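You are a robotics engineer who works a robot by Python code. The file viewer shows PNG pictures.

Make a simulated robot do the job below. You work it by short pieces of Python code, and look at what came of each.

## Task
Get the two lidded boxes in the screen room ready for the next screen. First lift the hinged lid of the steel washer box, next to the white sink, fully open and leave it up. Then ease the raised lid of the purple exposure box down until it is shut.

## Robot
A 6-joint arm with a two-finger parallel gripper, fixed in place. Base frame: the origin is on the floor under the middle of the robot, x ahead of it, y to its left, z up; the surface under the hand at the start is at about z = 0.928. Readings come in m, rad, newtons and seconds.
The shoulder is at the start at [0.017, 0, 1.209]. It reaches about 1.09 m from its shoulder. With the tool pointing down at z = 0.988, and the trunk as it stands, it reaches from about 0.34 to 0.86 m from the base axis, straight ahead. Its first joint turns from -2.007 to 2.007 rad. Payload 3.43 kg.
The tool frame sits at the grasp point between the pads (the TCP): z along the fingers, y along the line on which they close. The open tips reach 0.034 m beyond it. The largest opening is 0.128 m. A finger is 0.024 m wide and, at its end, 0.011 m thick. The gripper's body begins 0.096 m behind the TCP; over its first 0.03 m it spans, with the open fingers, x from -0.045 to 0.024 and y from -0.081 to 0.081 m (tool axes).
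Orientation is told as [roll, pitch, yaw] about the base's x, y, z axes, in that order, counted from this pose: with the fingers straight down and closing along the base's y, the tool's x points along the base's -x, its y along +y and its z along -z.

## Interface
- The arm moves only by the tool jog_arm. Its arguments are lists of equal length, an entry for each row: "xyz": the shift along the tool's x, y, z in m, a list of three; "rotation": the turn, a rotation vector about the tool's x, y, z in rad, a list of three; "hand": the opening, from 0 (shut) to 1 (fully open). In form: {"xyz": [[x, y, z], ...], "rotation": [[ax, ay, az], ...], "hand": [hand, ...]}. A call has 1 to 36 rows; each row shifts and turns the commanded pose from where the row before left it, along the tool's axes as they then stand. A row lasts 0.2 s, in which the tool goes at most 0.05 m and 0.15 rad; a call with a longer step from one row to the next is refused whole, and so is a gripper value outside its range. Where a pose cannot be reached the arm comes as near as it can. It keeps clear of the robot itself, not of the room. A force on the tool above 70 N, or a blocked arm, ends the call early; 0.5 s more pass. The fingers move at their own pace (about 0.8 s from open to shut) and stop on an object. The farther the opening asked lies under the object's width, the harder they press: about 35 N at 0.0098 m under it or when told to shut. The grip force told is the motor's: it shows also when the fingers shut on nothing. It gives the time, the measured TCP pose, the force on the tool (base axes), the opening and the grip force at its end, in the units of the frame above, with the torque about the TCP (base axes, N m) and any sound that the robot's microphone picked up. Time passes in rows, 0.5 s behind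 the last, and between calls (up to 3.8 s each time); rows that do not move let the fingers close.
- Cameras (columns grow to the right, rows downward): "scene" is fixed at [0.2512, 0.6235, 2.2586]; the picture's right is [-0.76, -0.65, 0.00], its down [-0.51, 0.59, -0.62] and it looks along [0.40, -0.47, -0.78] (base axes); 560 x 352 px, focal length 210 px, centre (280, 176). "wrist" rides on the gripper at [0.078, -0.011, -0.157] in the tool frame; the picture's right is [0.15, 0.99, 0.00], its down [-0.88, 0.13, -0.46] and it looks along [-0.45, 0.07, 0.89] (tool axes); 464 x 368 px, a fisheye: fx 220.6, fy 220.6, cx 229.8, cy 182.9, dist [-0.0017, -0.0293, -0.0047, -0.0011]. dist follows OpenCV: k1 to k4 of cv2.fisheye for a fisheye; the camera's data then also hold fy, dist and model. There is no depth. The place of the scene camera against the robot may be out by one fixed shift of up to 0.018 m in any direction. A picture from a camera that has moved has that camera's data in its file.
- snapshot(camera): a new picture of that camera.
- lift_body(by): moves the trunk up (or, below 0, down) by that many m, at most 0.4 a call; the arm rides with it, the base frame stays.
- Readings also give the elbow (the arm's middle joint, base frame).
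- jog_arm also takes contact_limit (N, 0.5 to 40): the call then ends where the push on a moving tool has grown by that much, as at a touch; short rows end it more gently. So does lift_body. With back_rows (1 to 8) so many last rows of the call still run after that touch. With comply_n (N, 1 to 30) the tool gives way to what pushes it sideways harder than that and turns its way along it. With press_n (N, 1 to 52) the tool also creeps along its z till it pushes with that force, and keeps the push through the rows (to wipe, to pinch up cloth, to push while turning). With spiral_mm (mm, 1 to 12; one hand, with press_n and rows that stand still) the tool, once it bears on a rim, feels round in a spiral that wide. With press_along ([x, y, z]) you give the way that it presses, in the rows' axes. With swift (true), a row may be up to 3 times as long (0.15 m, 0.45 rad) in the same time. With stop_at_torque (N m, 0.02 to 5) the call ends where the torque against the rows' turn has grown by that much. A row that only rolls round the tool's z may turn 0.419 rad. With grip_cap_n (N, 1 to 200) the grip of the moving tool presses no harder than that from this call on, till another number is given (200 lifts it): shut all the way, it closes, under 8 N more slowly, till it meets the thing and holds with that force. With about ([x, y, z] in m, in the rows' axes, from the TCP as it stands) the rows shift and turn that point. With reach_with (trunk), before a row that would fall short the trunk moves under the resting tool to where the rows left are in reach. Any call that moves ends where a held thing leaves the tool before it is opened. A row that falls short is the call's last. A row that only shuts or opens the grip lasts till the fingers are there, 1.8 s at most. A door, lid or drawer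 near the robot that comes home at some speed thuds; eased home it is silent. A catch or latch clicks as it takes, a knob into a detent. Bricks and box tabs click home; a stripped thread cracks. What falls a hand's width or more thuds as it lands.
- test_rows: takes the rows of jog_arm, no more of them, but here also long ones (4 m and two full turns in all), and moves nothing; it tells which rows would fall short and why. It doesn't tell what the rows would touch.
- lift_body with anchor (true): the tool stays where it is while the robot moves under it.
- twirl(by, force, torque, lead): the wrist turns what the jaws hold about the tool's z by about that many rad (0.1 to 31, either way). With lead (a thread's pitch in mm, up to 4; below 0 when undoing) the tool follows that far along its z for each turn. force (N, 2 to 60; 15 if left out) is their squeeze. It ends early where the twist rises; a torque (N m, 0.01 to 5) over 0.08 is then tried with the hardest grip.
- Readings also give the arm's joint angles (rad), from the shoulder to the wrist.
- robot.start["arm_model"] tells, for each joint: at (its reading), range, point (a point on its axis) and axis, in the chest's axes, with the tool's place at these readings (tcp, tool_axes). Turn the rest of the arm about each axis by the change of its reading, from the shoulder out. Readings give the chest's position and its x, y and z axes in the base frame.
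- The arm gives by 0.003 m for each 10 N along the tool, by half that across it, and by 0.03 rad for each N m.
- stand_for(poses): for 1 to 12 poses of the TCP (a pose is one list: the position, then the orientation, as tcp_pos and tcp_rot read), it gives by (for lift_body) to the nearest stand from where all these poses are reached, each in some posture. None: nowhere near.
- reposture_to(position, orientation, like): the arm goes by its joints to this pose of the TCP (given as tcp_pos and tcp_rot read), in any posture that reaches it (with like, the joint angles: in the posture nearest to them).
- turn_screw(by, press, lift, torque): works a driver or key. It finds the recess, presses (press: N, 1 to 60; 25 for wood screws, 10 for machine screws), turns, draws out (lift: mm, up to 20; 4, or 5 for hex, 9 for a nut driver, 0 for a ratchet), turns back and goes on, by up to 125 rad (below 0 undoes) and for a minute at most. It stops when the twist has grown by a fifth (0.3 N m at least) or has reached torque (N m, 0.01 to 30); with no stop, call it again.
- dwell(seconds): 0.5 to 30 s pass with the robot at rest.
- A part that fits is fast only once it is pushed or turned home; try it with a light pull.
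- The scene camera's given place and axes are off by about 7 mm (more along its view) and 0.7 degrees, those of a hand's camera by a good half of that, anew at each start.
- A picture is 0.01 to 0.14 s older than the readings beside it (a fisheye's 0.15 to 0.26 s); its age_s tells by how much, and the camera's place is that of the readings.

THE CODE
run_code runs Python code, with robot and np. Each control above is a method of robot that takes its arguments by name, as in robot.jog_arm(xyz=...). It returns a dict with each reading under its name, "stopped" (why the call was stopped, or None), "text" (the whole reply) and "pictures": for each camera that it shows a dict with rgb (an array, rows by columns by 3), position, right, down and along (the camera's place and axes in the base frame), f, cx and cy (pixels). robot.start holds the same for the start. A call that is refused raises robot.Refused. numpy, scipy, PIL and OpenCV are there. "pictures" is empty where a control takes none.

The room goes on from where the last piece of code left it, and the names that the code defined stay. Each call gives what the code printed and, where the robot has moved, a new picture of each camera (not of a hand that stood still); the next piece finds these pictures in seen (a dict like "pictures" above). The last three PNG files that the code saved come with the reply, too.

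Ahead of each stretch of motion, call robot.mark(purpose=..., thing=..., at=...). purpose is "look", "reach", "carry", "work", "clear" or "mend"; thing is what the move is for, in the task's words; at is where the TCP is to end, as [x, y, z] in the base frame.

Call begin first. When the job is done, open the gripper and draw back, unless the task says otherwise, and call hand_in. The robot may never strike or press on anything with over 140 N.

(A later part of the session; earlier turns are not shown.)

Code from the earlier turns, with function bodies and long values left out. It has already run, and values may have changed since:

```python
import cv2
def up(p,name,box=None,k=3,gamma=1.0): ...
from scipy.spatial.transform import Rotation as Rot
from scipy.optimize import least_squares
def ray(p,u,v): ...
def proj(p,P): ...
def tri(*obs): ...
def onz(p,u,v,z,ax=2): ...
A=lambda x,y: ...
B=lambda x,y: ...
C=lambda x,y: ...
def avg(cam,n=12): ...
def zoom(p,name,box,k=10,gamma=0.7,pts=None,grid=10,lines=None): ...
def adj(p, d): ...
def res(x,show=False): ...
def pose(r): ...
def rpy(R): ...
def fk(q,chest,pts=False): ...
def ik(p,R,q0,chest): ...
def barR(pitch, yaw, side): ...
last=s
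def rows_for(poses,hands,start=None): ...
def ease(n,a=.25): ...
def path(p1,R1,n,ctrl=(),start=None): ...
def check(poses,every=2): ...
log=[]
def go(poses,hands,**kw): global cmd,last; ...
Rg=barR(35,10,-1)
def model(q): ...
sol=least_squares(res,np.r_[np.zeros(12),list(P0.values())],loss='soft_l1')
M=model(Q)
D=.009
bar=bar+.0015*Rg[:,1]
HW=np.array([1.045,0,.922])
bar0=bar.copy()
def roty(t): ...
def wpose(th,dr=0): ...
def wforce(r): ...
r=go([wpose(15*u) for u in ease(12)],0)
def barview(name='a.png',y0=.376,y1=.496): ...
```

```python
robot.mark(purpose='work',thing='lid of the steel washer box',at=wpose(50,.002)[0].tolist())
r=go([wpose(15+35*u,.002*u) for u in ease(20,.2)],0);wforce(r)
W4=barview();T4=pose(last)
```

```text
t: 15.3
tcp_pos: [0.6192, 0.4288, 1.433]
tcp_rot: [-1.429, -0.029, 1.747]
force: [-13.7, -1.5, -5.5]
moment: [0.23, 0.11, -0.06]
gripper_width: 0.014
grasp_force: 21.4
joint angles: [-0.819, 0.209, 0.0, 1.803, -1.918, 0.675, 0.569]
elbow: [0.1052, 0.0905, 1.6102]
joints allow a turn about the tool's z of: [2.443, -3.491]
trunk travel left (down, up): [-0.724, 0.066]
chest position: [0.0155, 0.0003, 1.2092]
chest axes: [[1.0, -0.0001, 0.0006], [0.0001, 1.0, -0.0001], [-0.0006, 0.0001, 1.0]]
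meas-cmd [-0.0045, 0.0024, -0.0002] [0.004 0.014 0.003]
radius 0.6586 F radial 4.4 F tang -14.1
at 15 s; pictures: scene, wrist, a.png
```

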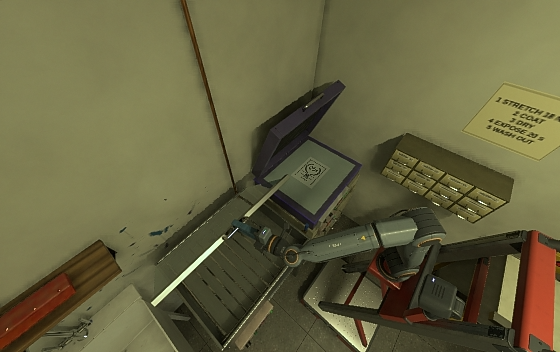

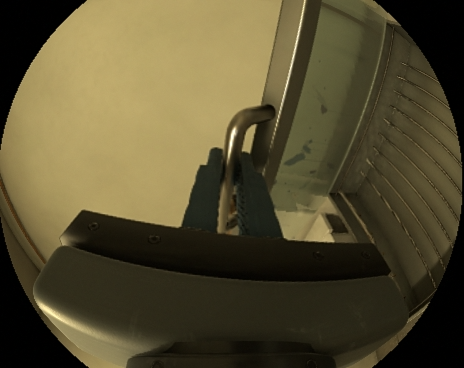

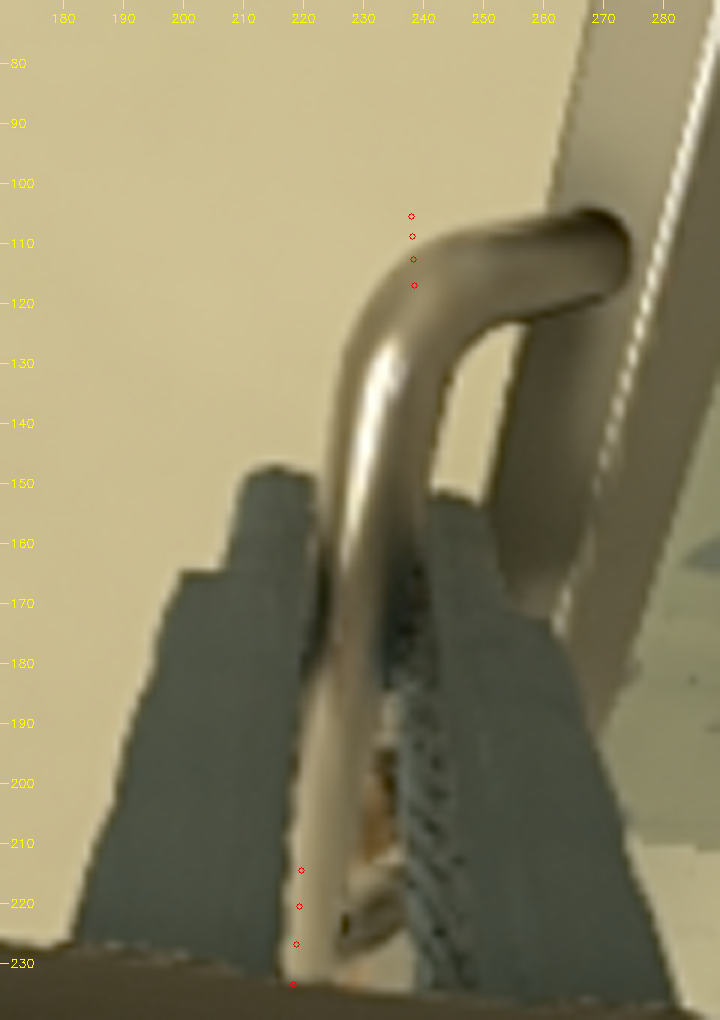

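```python
pl=[wpose(50+26*u,.002) for u in np.arange(1,27)/26]
check(pl,5)
robot.mark(purpose='work',thing='lid of the steel washer box',at=pl[-1][0].tolist())
r=go(pl,0,grip_cap_n=32,contact_limit=12);wforce(r)
W5=barview();T5=pose(last)
v=T5[0]+D*T5[1][:,2]-HW;print(np.degrees(np.arctan2(v[2],-v[0])))
```

```text
0 [0.633 0.426 1.44 ] [-0.8    0.228  0.     1.776 -1.948  0.674  0.577] 0.0
5 [0.679 0.426 1.473] [-0.742  0.288  0.     1.643 -1.974  0.622  0.542] 0.0
10 [0.728 0.426 1.502] [-0.688  0.365  0.     1.492 -1.996  0.569  0.511] 0.0
15 [0.78  0.426 1.526] [-0.637  0.463  0.     1.316 -2.006  0.514  0.475] 0.0
20 [0.834 0.426 1.545] [-0.59   0.585  0.     1.105 -1.986  0.455  0.414] 0.0
25 [0.889 0.426 1.56 ] [-0.547  0.747  0.     0.824 -1.883  0.388  0.269] 0.0
max step 0.011438652765111329 0.009599310885968894
every row is in reach
t: 26.4
tcp_pos: [0.8434, 0.4276, 1.5527]
tcp_rot: [-1.651, 0.006, 1.751]
force: [-0.3, 2.0, -4.9]
moment: [0.03, 0.07, -0.09]
gripper_width: 0.014
grasp_force: 21.6
joint angles: [-0.585, 0.611, 0.0, 1.051, -1.962, 0.436, 0.387]
elbow: [0.2462, 0.1468, 1.5304]
joints allow a turn about the tool's z of: [2.618, -3.316]
trunk travel left (down, up): [-0.724, 0.066]
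chest position: [0.0178, 0.001, 1.2081]
chest axes: [[1.0, -0.0007, -0.0002], [0.0007, 1.0, -0.0003], [0.0002, 0.0003, 1.0]]
stopped in row 23: the force on the tool changed by as much as was asked; the commanded pose now lies on the row's line, as far along as the tool got
meas-cmd [-0.0456, 0.0012, -0.0075] [0.008 0.039 0.006]
radius 0.6602 F radial -4.6 F tang -1.7
73.02239296877072
at 26 s; pictures: scene, wrist, a.png
```

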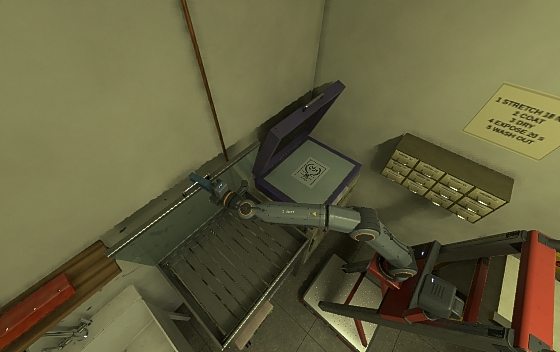

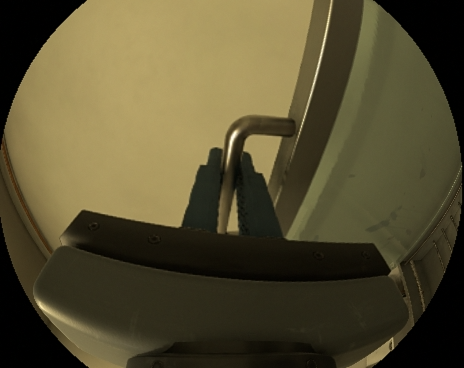

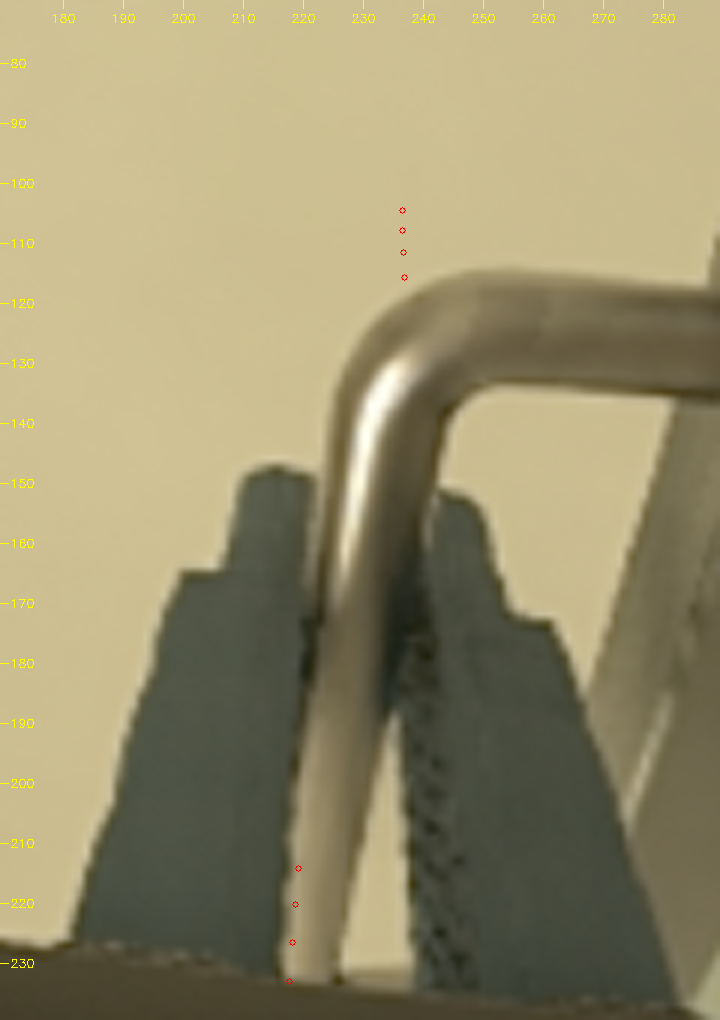

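```python
S5=adj(avg('scene'),sol.x[:6])
def lidpts(th): return [HW+roty(th)@(np.array(p)-HW) for p in([.432,.07,.942],[.434,.794,.942],M['hr'],M['hl'],M['rr'])]
L=[]
for th in (66,70,74):
    P=lidpts(th);L+=[(P[0],P[1])]
zoom(S5,'a.png',(95,130,285,290),7,.7,lines=L)
P=lidpts(70)
zoom(W5,'b.png',(180,0,464,340),4,.7,lines=[(P[0],P[1]),(P[2],P[3]),(P[2],P[4])])
for th in (68,69,70,71,72): print(th,proj(W5,lidpts(th)[4]),proj(W5,lidpts(th)[2]))
for th in (48,49,50): print(th,proj(W4,lidpts(th)[4]),proj(W4,lidpts(th)[2]))
```

```text
68 [319.458 142.143] [268.913 140.536]
69 [310.767 134.385] [261.433 131.634]
70 [303.04  127.513] [255.171 123.99 ]
71 [296.205 121.423] [249.944 117.391]
72 [290.181 116.018] [245.593 111.664]
48 [286.278 113.003] [262.139 120.344]
49 [275.492 108.448] [249.281 114.659]
50 [265.31  104.241] [237.482 109.517]
at 26 s; pictures: a.png, b.png
```

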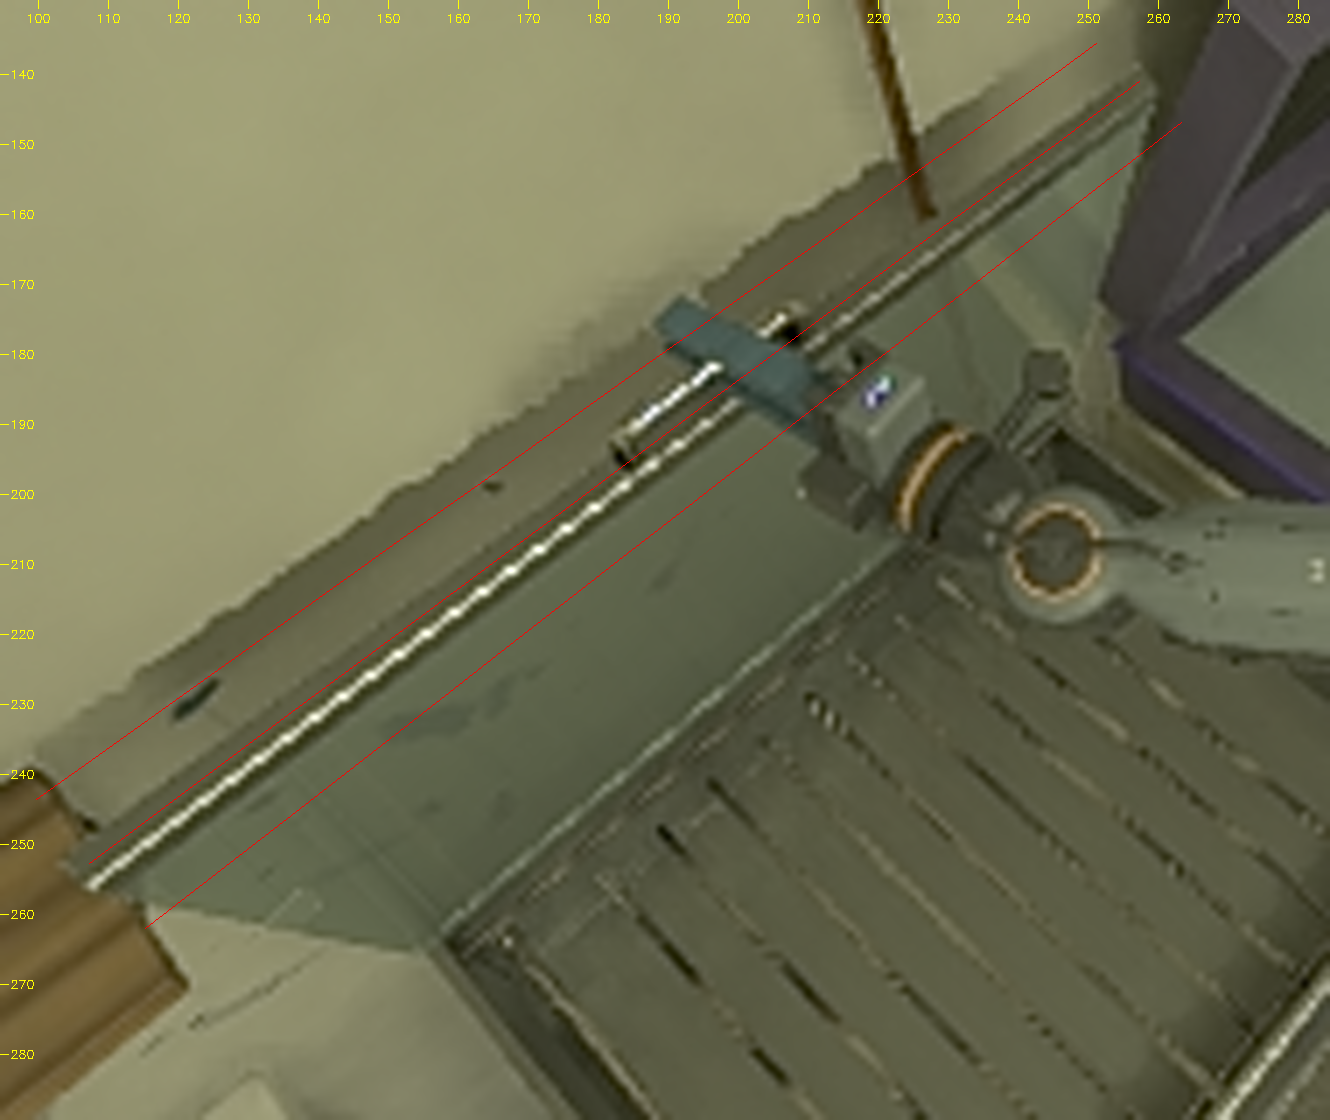

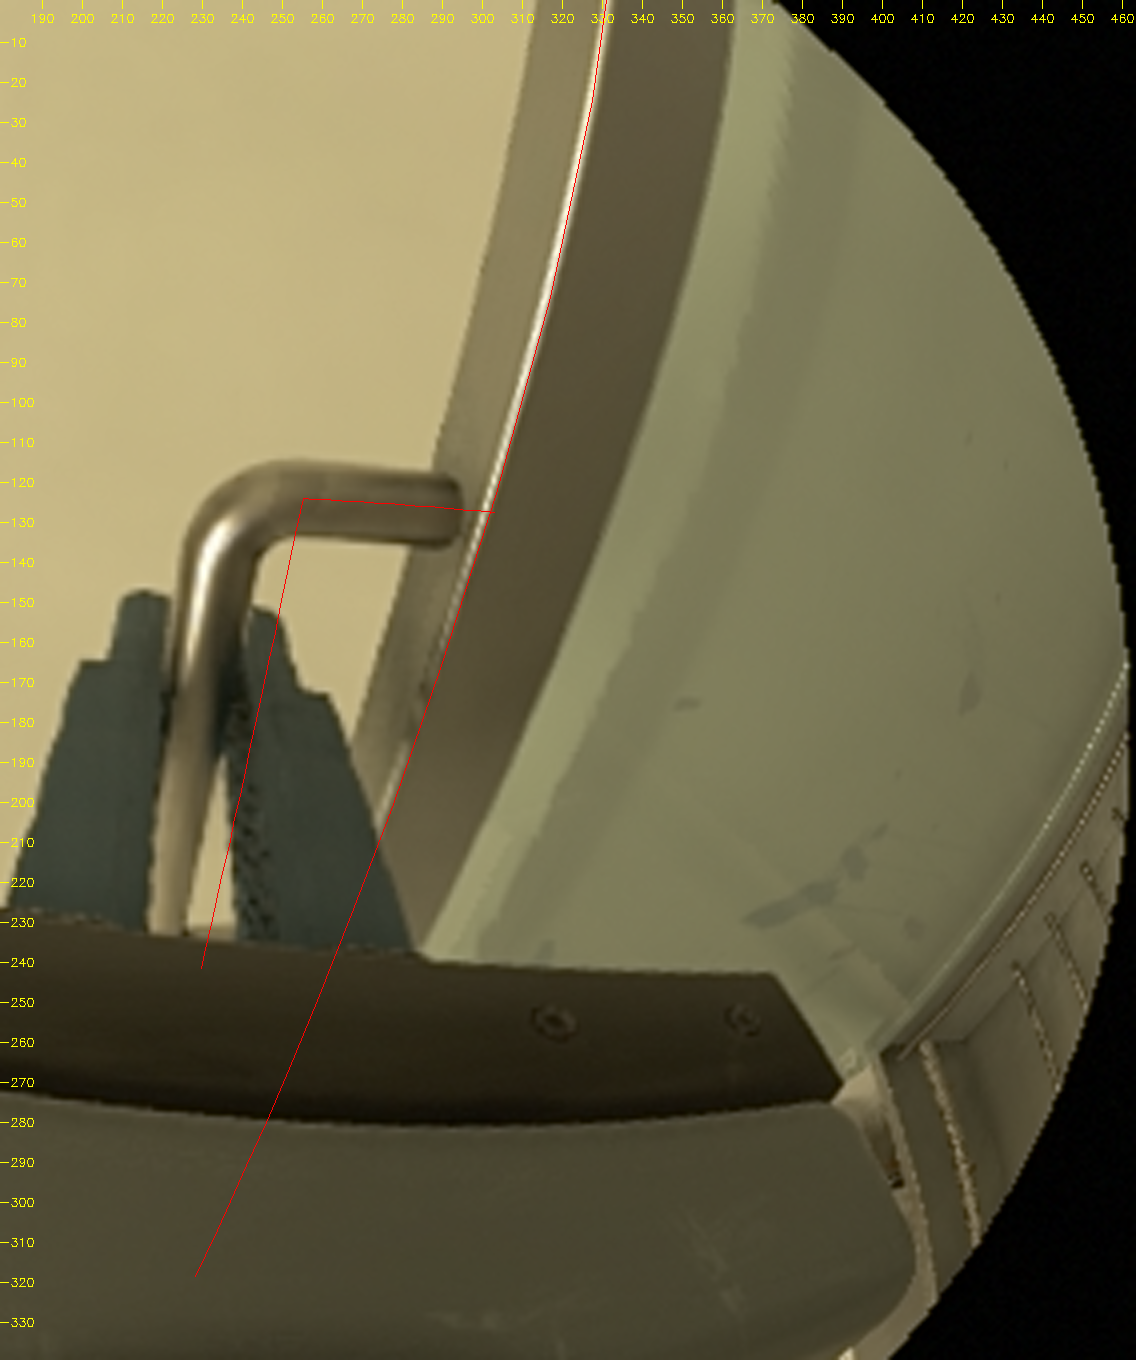

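```python
cmd=wpose(72,.002)
pl=[(wpose(72+.4*i,.002)[0],cmd[1]) for i in range(1,8)]
robot.mark(purpose='work',thing='lid of the steel washer box',at=pl[-1][0].tolist())
r=go(pl,0,contact_limit=20);wforce(r)
S6=adj(avg('scene'),sol.x[:6]);W6=adj(avg('wrist',6),sol.x[6:12])
zoom(S6,'a.png',(95,130,285,290),7,.7,lines=L)
zoom(W6,'b.png',(180,0,464,340),4,.7,lines=[(P[0],P[1]),(P[2],P[3]),(P[2],P[4])])
```

```text
t: 27.6
tcp_pos: [0.8478, 0.4288, 1.5542]
tcp_rot: [-1.65, 0.003, 1.753]
force: [-5.8, -0.7, -9.9]
moment: [-0.03, 0.04, -0.06]
gripper_width: 0.0139
grasp_force: 35.4
joint angles: [-0.581, 0.616, 0.0, 1.038, -1.958, 0.428, 0.384]
elbow: [0.2476, 0.1516, 1.5284]
joints allow a turn about the tool's z of: [2.618, -3.316]
trunk travel left (down, up): [-0.723, 0.067]
chest position: [0.0174, 0.001, 1.2081]
chest axes: [[1.0, -0.0001, 0.0], [0.0001, 1.0, -0.0002], [0.0, 0.0002, 1.0]]
stopped in row 4: the force on the tool changed by as much as was asked; the commanded pose now lies on the row's line, as far along as the tool got
meas-cmd [-0.0278, 0.0024, -0.0029] [0.011 0.002 0.008]
radius 0.6604 F radial -7.8 F tang -8.4
at 28 s; pictures: scene, wrist, a.png, b.png
```

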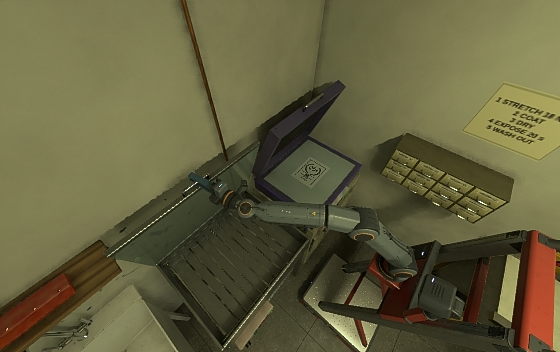

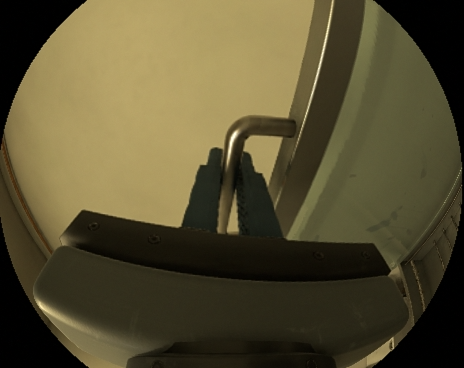

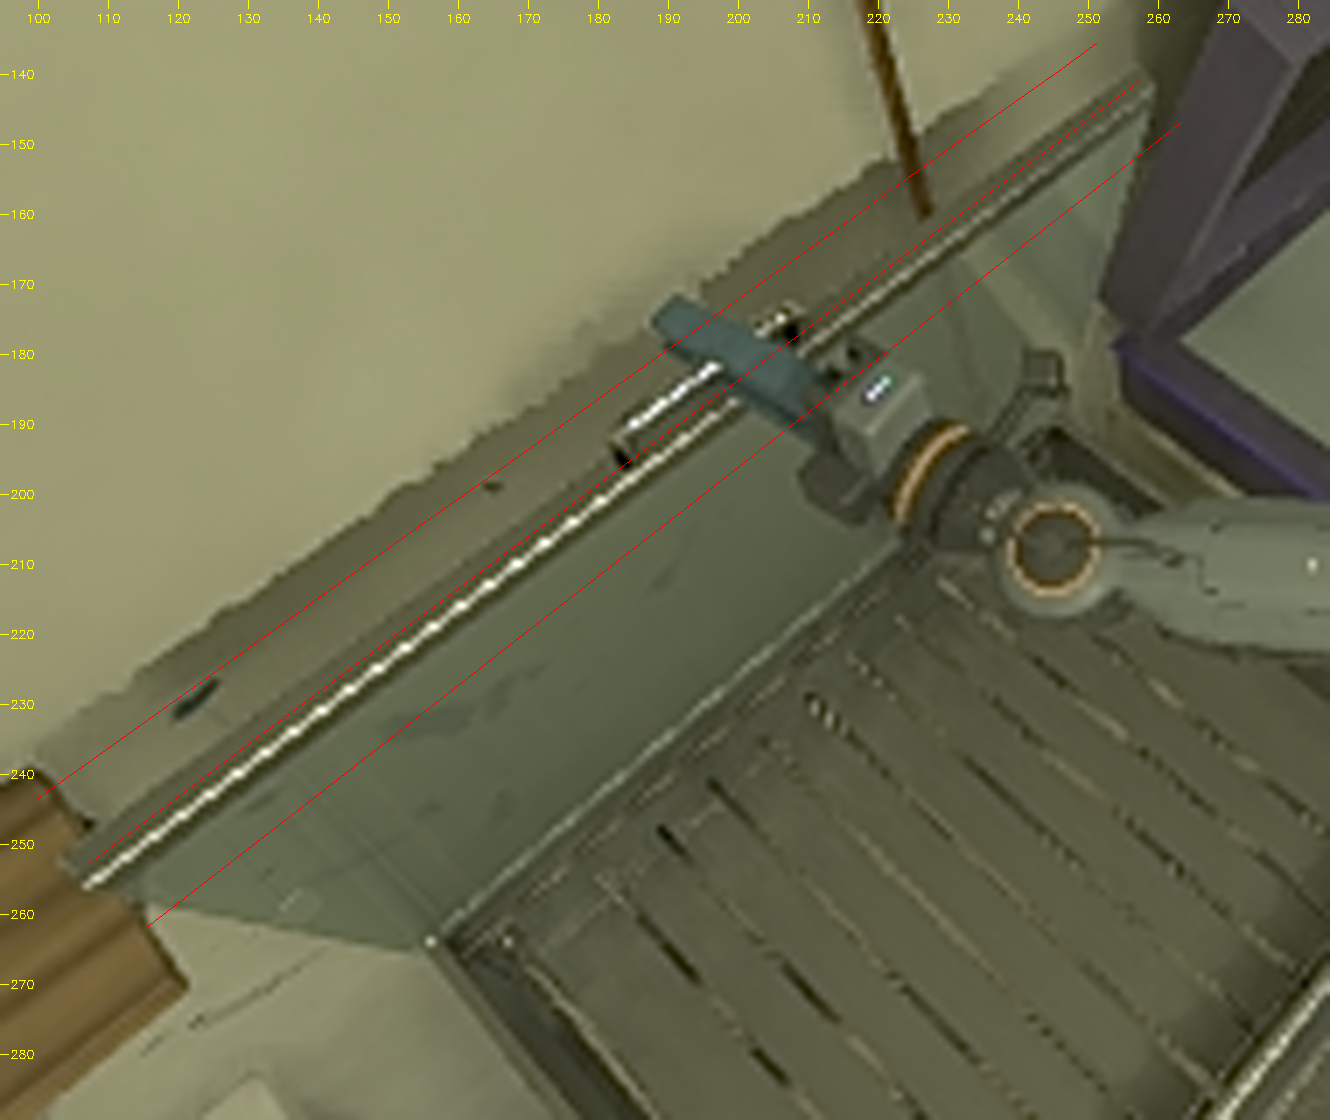

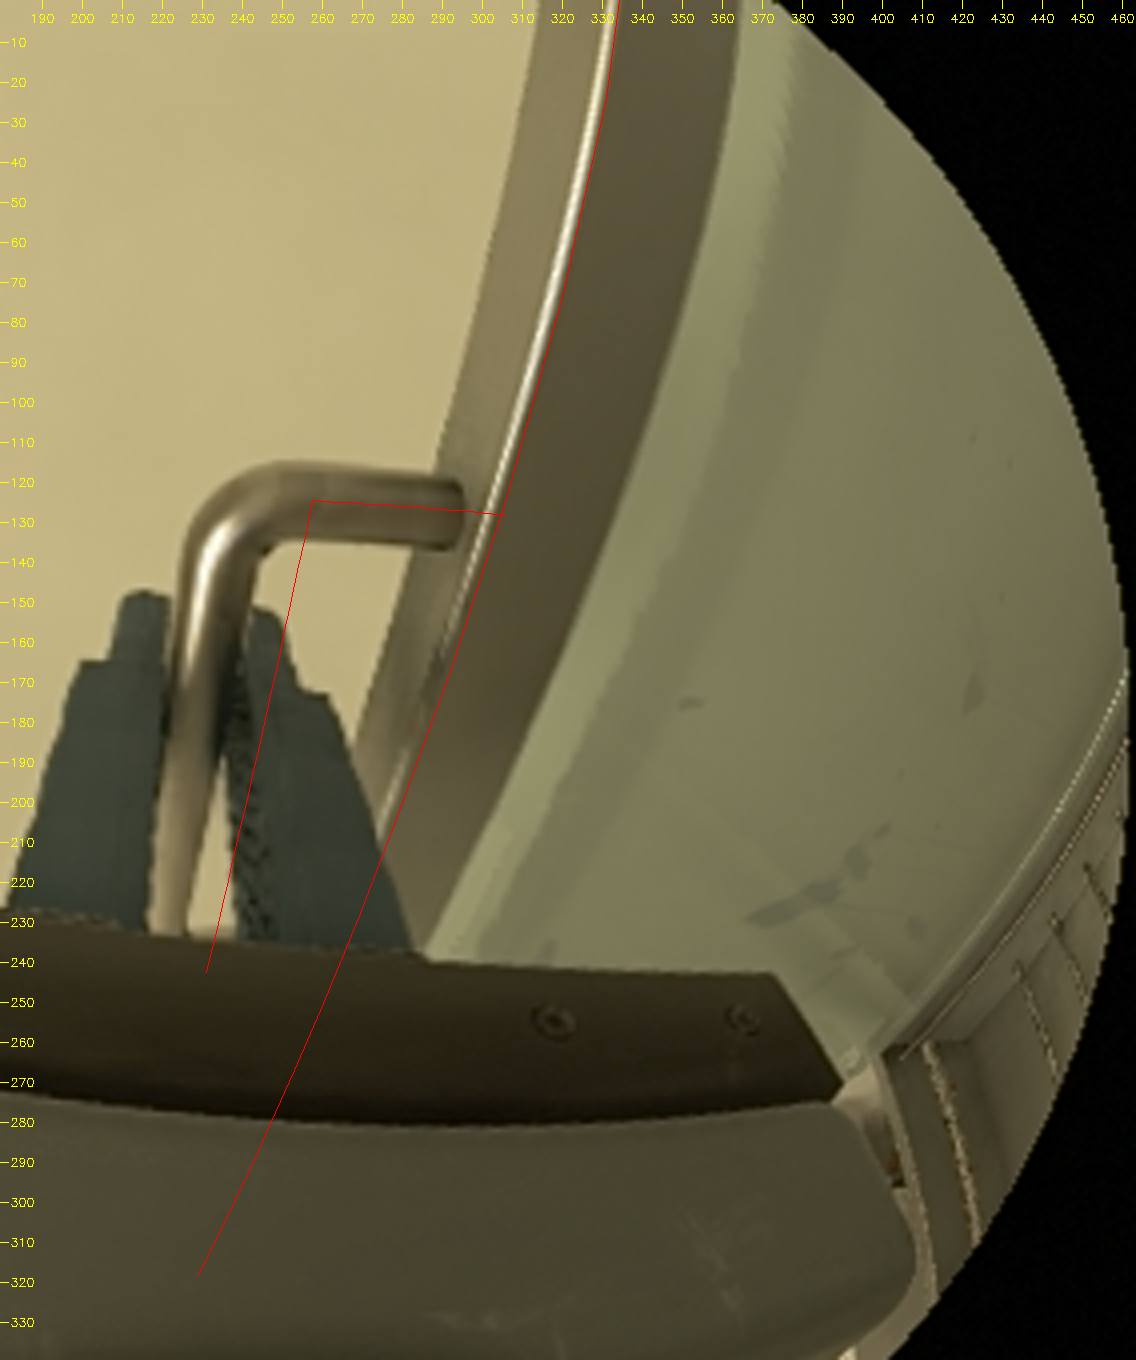

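```python
def shift(a,b,box):
    x0,y0,x1,y1=box;A_=cv2.GaussianBlur(a['rgb'].mean(2).astype(np.float32),(0,0),1.2);B_=cv2.GaussianBlur(b['rgb'].mean(2).astype(np.float32),(0,0),1.2)
    gy,gx=np.gradient((A_+B_)/2);n=np.array([.58,.81]);g=(gx*n[0]+gy*n[1])[y0:y1,x0:x1];d=(A_-B_)[y0:y1,x0:x1];return (g*d).sum()/(g*g).sum()
per=(proj(S5,lidpts(71)[1])-proj(S5,lidpts(70)[1]))@[.58,.81]
for b in((126,222,155,246),(150,202,182,226),(222,150,245,172)): print(shift(S5,S6,b)/per,'deg')
for r_ in log[-5:]: print(fk(r_['joint angles'],np.array(r_['chest position']))[0].round(4).tolist(),r_['tcp_pos'],r_['force'])
zoom(S6,'a.png',(140,165,330,352),6,.6)
```

```text
0.07453353363947897 deg
0.0742313261614687 deg
0.04203516043535344 deg
[0.3857, 0.4286, 0.9385] [0.3858, 0.4289, 0.9389] [1.4, 1.3, -0.5]
[0.402, 0.4287, 1.1055] [0.4021, 0.4279, 1.105] [-12.2, 2.4, -14.1]
[0.6181, 0.4288, 1.434] [0.6192, 0.4288, 1.433] [-13.7, -1.5, -5.5]
[0.8446, 0.431, 1.5508] [0.8434, 0.4276, 1.5527] [-0.3, 2.0, -4.9]
[0.8469, 0.4302, 1.5535] [0.8478, 0.4288, 1.5542] [-5.8, -0.7, -9.9]
at 28 s; pictures: a.png
```

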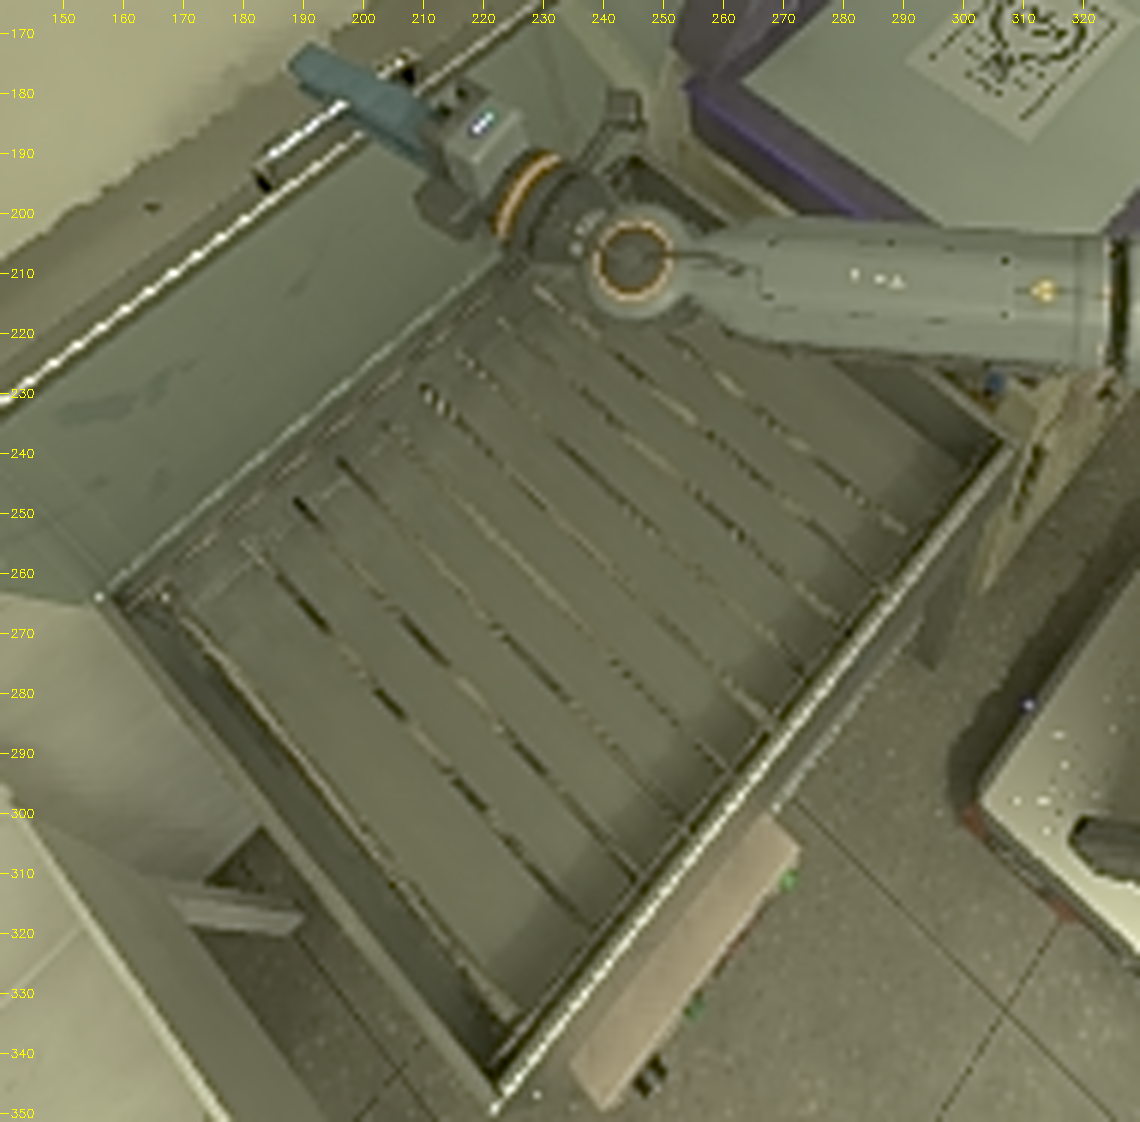

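```python
cmd=(pose(last)[0],wpose(72)[1])
pl=[(cmd[0]-.001*i*cmd[1][:,2],cmd[1]) for i in (1,2,3)]
robot.mark(purpose='clear',thing='lid of the steel washer box',at=pl[-1][0].tolist())
r=go(pl,.21)
S7=adj(avg('scene'),sol.x[:6])
for b in((126,222,155,246),(150,202,182,226),(222,150,245,172)): print(shift(S5,S7,b)/per,'deg')
print('purple bar',onz(S7,313.3,100.2,-.382,1))
zoom(S7,'a.png',(292,82,337,122),24,.6,grid=5)
```

```text
t: 28.8
tcp_pos: [0.8443, 0.4268, 1.5525]
tcp_rot: [-1.65, 0.005, 1.753]
force: [0.6, -0.2, -0.4]
moment: [0.01, 0.02, 0.0]
gripper_width: 0.0264
grasp_force: 0.1
joint angles: [-0.579, 0.607, 0.0, 1.056, -1.974, 0.431, 0.401]
elbow: [0.2461, 0.1504, 1.5314]
joints allow a turn about the tool's z of: [2.618, -3.316]
trunk travel left (down, up): [-0.723, 0.067]
chest position: [0.0173, 0.0008, 1.2082]
chest axes: [[1.0, -0.0002, 0.0], [0.0002, 1.0, -0.0001], [0.0, 0.0001, 1.0]]
meas-cmd [-0.0006, -0.0015, -0.0015] [0.009 0.001 0.008]
0.07337639734908645 deg
0.06802420762934727 deg
0.042688616569349094 deg
purple bar [ 0.829 -0.382  1.53 ]
at 29 s; pictures: scene, wrist, a.png
```

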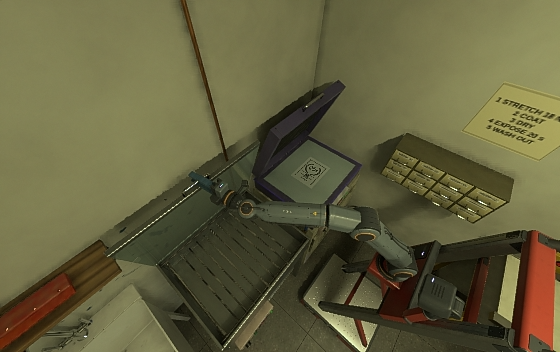

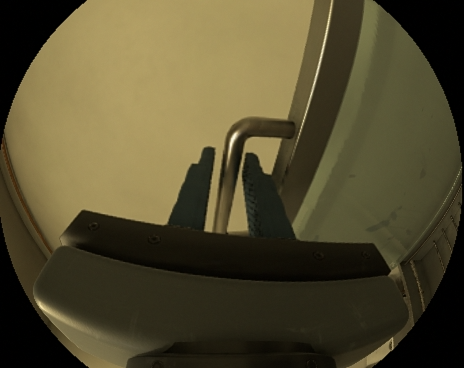

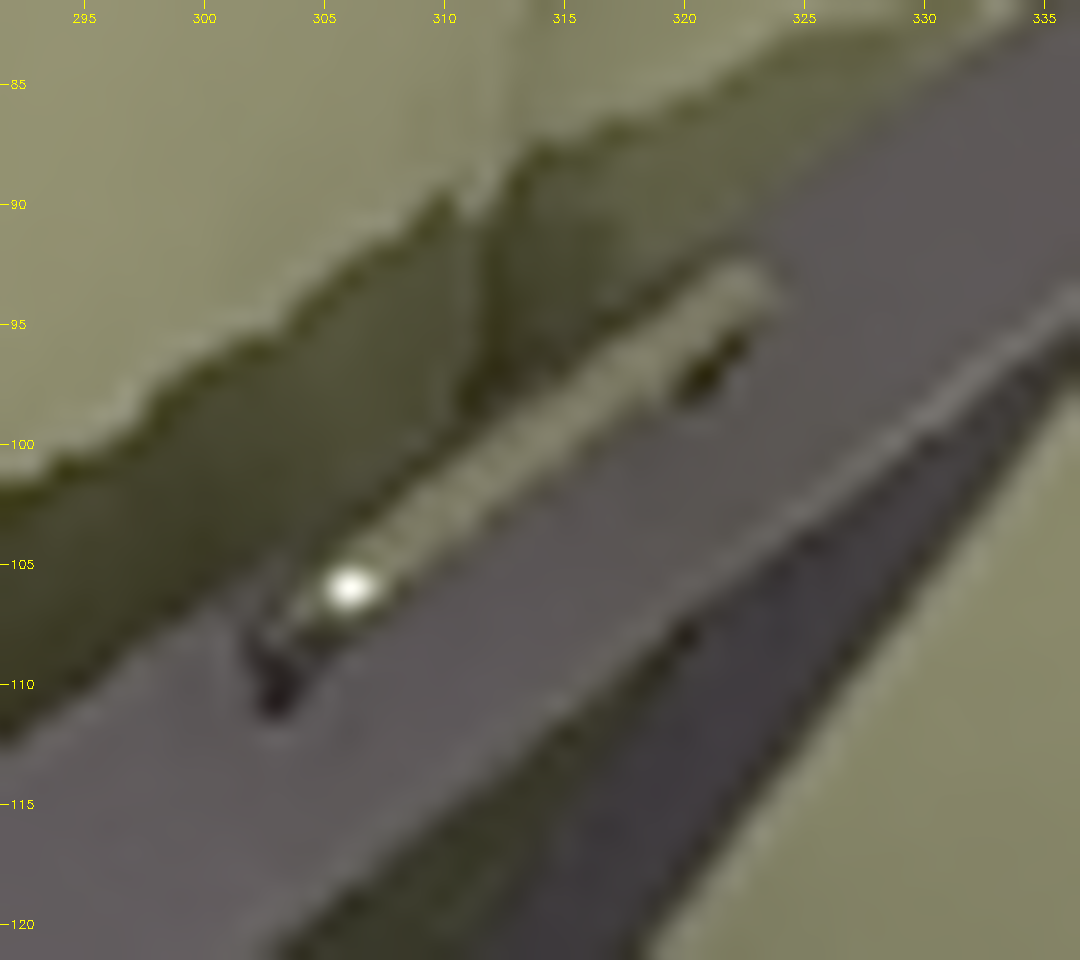

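```python
cmd=pose(last); ch=np.array(last['chest position']); qa=np.array(last['joint angles'])
pb=np.array([.826,-.375,1.535]); Rp=barR(18,-8,-1); pre=pb-.115*Rp[:,2]
qb,e=ik(pre,Rp,[.6,.3,0,1.5,-2,-.5,.4],ch);print(qb,e)
from scipy.interpolate import BSpline
ctrl=np.array([cmd[0],cmd[0]-.07*cmd[1][:,2],cmd[0]-.15*cmd[1][:,2],[.665,.25,1.55],[.66,-.15,1.575],pre-.05*Rp[:,2]+[0,.03,0],pre])
sp=BSpline(np.r_[0,0,0,np.linspace(0,1,5),1,1,1],ctrl,3);tt=np.linspace(0,1,1000);PP=sp(tt);sl=np.r_[0,np.cumsum(np.linalg.norm(np.diff(PP,axis=0),axis=1))]
n=33;t=(np.arange(n)+.5)/n;v=np.minimum(1,np.minimum(t/.3,(1-t)/.2));ss=np.cumsum(v)/v.sum()*sl[-1]
pts=[sp(np.interp(x,sl,tt)) for x in ss]
def mk(pm):
    out=[]
    for x,p in zip(ss,pts):
        u=np.clip((x-.07)/(sl[-1]-.07),0,1); w=np.clip(u/pm,0,1); w=w*w*(3-2*w)
        R=barR(-4.6+22.6*w,10-18*u,-1)
        dR=Rot.from_matrix(cmd[1]@barR(-4.6,10,-1).T).as_rotvec()
        out.append((p,Rot.from_rotvec(dR*(1-u)).as_matrix()@R))
    return out
def wristvec(pl):
    q=qa.copy();o=[]
    for p,R in pl:
        wc=p-.251*R[:,2]
        def f(x):
            qq=np.array([x[0],x[1],0,x[2],0,0,0]);return fk(qq,ch,True)[2][5]-wc
        x=least_squares(f,q[[0,1,3]]).x;q=np.array([x[0],x[1],0,x[2],0,0,0]);Rf=fk(q,ch)[1];o.append((Rf.T@R[:,2])[:2])
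    return np.array(o)
for pm in (.4,.5,.6,.7,.8,.9,1):
    o=wristvec(mk(pm));i=np.where(np.diff(np.sign(o[:,1])))[0][0];print(pm,i,o[i],o[i+1])
```

```text
[ 0.611  0.257  0.     1.309 -2.199 -0.555  0.51 ] 2.861130456143987e-13
0.4 18 [ 0.244 -0.02 ] [0.249 0.042]
0.5 18 [ 0.244 -0.02 ] [0.249 0.042]
0.6 18 [ 0.222 -0.02 ] [0.246 0.042]
0.7 18 [ 0.155 -0.021] [0.198 0.043]
0.8 18 [ 0.083 -0.022] [0.132 0.044]
0.9 18 [ 0.019 -0.023] [0.068 0.044]
1 18 [-0.035 -0.023] [0.011 0.044]
at 29 s; pictures: none, as the robot has not moved
```

```python
HP=np.array([1.03,0,.935])
tail=[(HP+roty(-a)@(pb-HP),barR(18+a*.1,-8,-1)) for a in (0,34,68)]
for pm in (.7,.85,.9,.93,.96,1,1.03,1.06):
    pl=mk(pm); print(pm,robot.test_rows(**rows_for(pl+tail,.3))['text'])
```

```text
0.7 would fall short: row 35, 36 (row 35: joint 6 at its end (1 is at the shoulder); short by 0.243 m and 0.035 rad; another posture of the arm reaches the last pose; with reach_with the robot looks for a place from which the rows are in reach)
0.85 would fall short: row 35, 36 (row 35: joint 6 at its end (1 is at the shoulder); short by 0.243 m and 0.035 rad; another posture of the arm reaches the last pose; with reach_with the robot looks for a place from which the rows are in reach)
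0.9 would fall short: row 20, 21, 22, 23, 24, 35, 36 (row 20: the arm can't take that pose from this posture; short by 0.033 m and 0.035 rad; another posture of the arm reaches the last pose; with reach_with the robot looks for a place from which the rows are in reach)
0.93 would fall short: row 20, 21, 22, 23, 24, 25 (row 20: the arm can't take that pose from this posture; short by 0.031 m and 0.035 rad; another posture of the arm reaches the last pose; with reach_with the robot looks for a place from which the rows are in reach)
0.96 every row is in reach
1 would fall short: row 20 (row 20: joint 4 at its end (1 is at the shoulder); short by 0.012 m and 0.0 rad; another posture of the arm reaches the last pose; with reach_with the robot looks for a place from which the rows are in reach)
1.03 would fall short: row 20, 21, 22 (row 20: joint 4 at its end (1 is at the shoulder); short by 0.013 m and 0.0 rad; another posture of the arm reaches the last pose; with reach_with the robot looks for a place from which the rows are in reach)
1.06 would fall short: row 20, 21, 22, 23, 24 (row 20: joint 4 at its end (1 is at the shoulder); short by 0.014 m and 0.017 rad; another posture of the arm reaches the last pose; with reach_with the robot looks for a place from which the rows are in reach)
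at 29 s; pictures: scene, wrist
```

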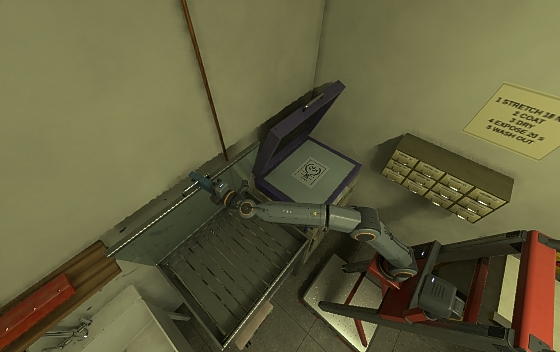

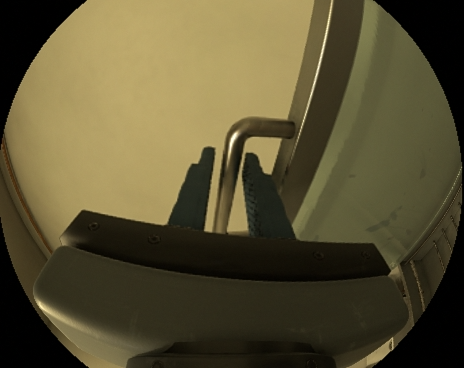

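```python
def mkj(bias=0):
    out=[];Qs=[];q=qa.copy();pa,Ra=fk(qa,ch);dR=Rot.from_matrix(cmd[1]@Ra.T).as_rotvec()
    base=mk(.96);k0=int(np.searchsorted(ss,.07))
    for p,R in base[:k0+1]: q,_=ik(p,Rot.from_rotvec(-dR).as_matrix()@R,q,ch);out.append((p,R));Qs.append(q)
    q0=q.copy()
    for x,p in zip(ss[k0+1:],pts[k0+1:]):
        u=(x-ss[k0])/(ss[-1]-ss[k0]);uy=(p[1]-pts[k0][1])/(pts[-1][1]-pts[k0][1]);w=q0+(qb-q0)*uy
        def f(z): return fk(np.r_[z[0],z[1],0,z[2],w[4:]],ch)[0]-p
        z=least_squares(f,q[[0,1,3]]).x;q=np.r_[z[0],z[1],0,z[2],w[4:]]
        R=Rot.from_matrix(fk(q,ch)[1]).as_matrix()
        out.append((p,Rot.from_rotvec(dR*(1-u)+np.array([0,bias*np.sin(np.pi*u),0])).as_matrix()@R));Qs.append(q)
    return out,Qs
for b in (-.02,-.01,0,.01,.02):
    pl,Qs=mkj(b);print(b,robot.test_rows(**rows_for(pl+tail,.3))['text'][:90])
pl,Qs=mkj(0)
for (p,R),q in list(zip(pl,Qs))[::2]: print(p,R[:,2],R[:,1],q)
rw=rows_for(pl,1);print(np.linalg.norm(rw['xyz'],axis=1).max(),np.linalg.norm(rw['rotation'],axis=1).max())
```

```text
-0.02 would fall short: row 20 (row 20: joint 4 at its end (1 is at the shoulder); short by 0.01
-0.01 would fall short: row 20 (row 20: the arm can't take that pose from this posture; short by
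0 every row is in reach
0.01 would fall short: row 19, 20, 21, 22, 23, 24, 35, 36 (row 19: the arm can't take that pose
0.02 would fall short: row 35, 36 (row 35: joint 6 at its end (1 is at the shoulder); short by 
[0.842 0.426 1.552] [0.98  0.181 0.079] [ 0.079  0.009 -0.997] [-0.581  0.599  0.     1.068 -1.981  0.434  0.409]
[0.828 0.424 1.551] [0.98  0.181 0.079] [ 0.079  0.009 -0.997] [-0.589  0.559  0.     1.137 -2.026  0.454  0.46 ]
[0.799 0.418 1.549] [0.98  0.181 0.079] [ 0.079  0.009 -0.997] [-0.607  0.483  0.     1.262 -2.093  0.492  0.538]
[0.757 0.407 1.546] [0.982 0.173 0.078] [ 0.078  0.009 -0.997] [-0.634  0.379  0.     1.425 -2.142  0.552  0.604]
[0.708 0.374 1.544] [0.979 0.205 0.023] [ 0.028 -0.021 -0.999] [-0.626  0.225  0.     1.612 -2.145  0.506  0.6  ]
[0.682 0.309 1.546] [ 0.978  0.206 -0.029] [-0.021 -0.043 -0.999] [-0.549  0.081  0.     1.754 -2.149  0.411  0.592]
[0.672 0.236 1.551] [ 0.981  0.18  -0.068] [-0.06  -0.053 -0.997] [-0.437 -0.02   0.     1.833 -2.155  0.306  0.583]
[0.667 0.164 1.555] [ 0.985  0.139 -0.101] [-0.094 -0.056 -0.994] [-0.308 -0.09   0.     1.876 -2.16   0.201  0.574]
[0.664 0.091 1.56 ] [ 0.987  0.088 -0.131] [-0.127 -0.054 -0.99 ] [-0.169 -0.134  0.     1.89  -2.166  0.096  0.565]
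[0.663 0.018 1.564] [ 0.986  0.031 -0.161] [-0.16  -0.048 -0.986] [-0.024 -0.152  0.     1.879 -2.171 -0.01   0.556]
[ 0.663 -0.055  1.569] [ 0.981 -0.026 -0.192] [-0.193 -0.038 -0.981] [ 0.123 -0.144  0.     1.842 -2.177 -0.115  0.547]
[ 0.664 -0.128  1.574] [ 0.972 -0.078 -0.222] [-0.225 -0.025 -0.974] [ 0.265 -0.11   0.     1.78  -2.182 -0.221  0.539]
[ 0.666 -0.201  1.578] [ 0.96  -0.12  -0.252] [-0.255 -0.011 -0.967] [ 0.398 -0.049  0.     1.691 -2.188 -0.326  0.53 ]
[ 0.674 -0.273  1.58 ] [ 0.949 -0.147 -0.279] [-0.282  0.001 -0.959] [ 0.514  0.044  0.     1.567 -2.193 -0.43   0.521]
[ 0.691 -0.325  1.578] [ 0.943 -0.151 -0.297] [-0.3    0.004 -0.954] [ 0.583  0.149  0.     1.437 -2.197 -0.506  0.515]
[ 0.71  -0.352  1.573] [ 0.942 -0.144 -0.304] [-0.307  0.002 -0.952] [ 0.607  0.229  0.     1.342 -2.199 -0.545  0.511]
[ 0.718 -0.359  1.57 ] [ 0.942 -0.139 -0.306] [-0.309  0.    -0.951] [ 0.611  0.257  0.     1.309 -2.199 -0.555  0.51 ]
0.036522863318189554 0.033446379533249644
at 29 s; pictures: scene, wrist
```

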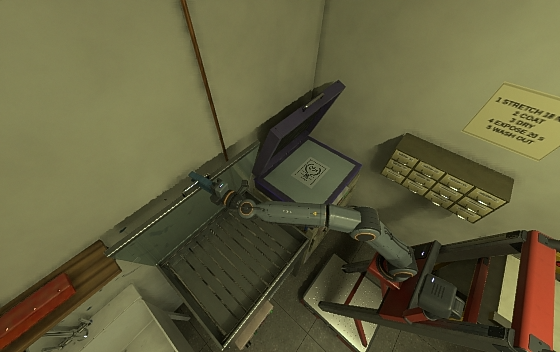

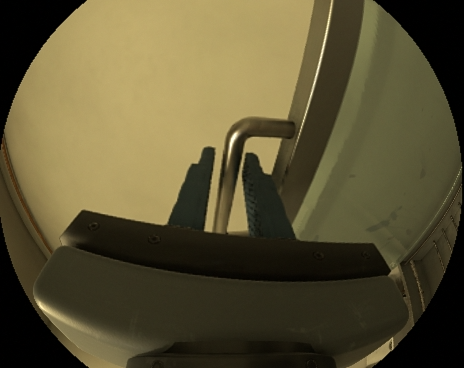

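```python
ok=[b for b in np.arange(-.008,.0081,.002) if robot.test_rows(**rows_for(mkj(b)[0]+tail,.3))['text'].startswith('every')]
print(ok); pl,Qs=mkj(float(np.mean(ok)))
robot.mark(purpose='reach',thing='lid of the purple exposure box',at=pl[-1][0].tolist())
r=go(pl,[.21]*8+[.3]*25)
```

```text
[np.float64(-0.006), np.float64(-0.004), np.float64(-0.002), np.float64(0.0), np.float64(0.002), np.float64(0.004), np.float64(0.006)]
t: 35.8
tcp_pos: [0.7175, -0.3599, 1.5678]
tcp_rot: [-1.257, 0.042, 1.439]
force: [0.1, 0.4, 0.1]
moment: [0.01, 0.0, 0.01]
gripper_width: 0.0387
grasp_force: 0.0
joint angles: [0.609, 0.257, 0.0, 1.312, -2.201, -0.555, 0.51]
elbow: [0.1382, -0.0812, 1.6023]
joints allow a turn about the tool's z of: [2.443, -3.491]
trunk travel left (down, up): [-0.723, 0.067]
chest position: [0.0174, 0.0006, 1.2082]
chest axes: [[1.0, 0.0, 0.0], [0.0, 1.0, 0.0001], [0.0, -0.0001, 1.0]]
meas-cmd [-0.0002, -0.0009, -0.0024] [0.001 0.002 0.001]
at 36 s; pictures: scene, wrist
```

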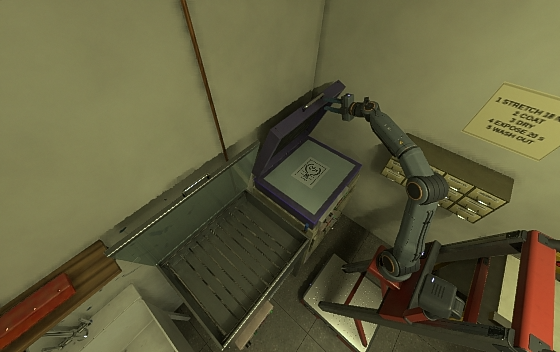

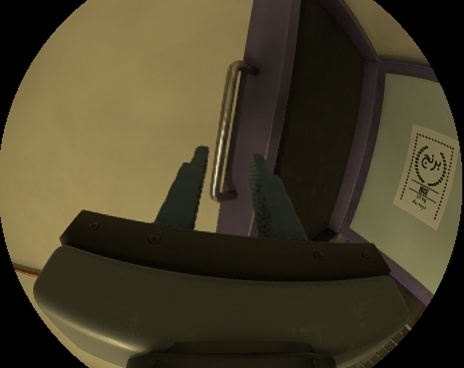

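```python
S8=avg('scene');W8=avg('wrist');T8=pose(last)
W8a=adj(W8,sol.x[6:12])
zoom(W8a,'a.png',(185,40,315,235),6,.55,pts=[[.826,-.382,1.535]])
zoom(W8a,'b.png',(290,0,464,300),4,.5,pts=[M[k] for k in('g10','g11','f00','f01','f10','f11','l_bl_b','l_br_b')])
zoom(adj(S8,sol.x[:6]),'c.png',(295,80,375,130),14,.6,pts=[T8[0]+T8[1]@[0,d,.034] for d in(-.025,.025)])
```

```text
at 36 s; pictures: a.png, b.png, c.png
```

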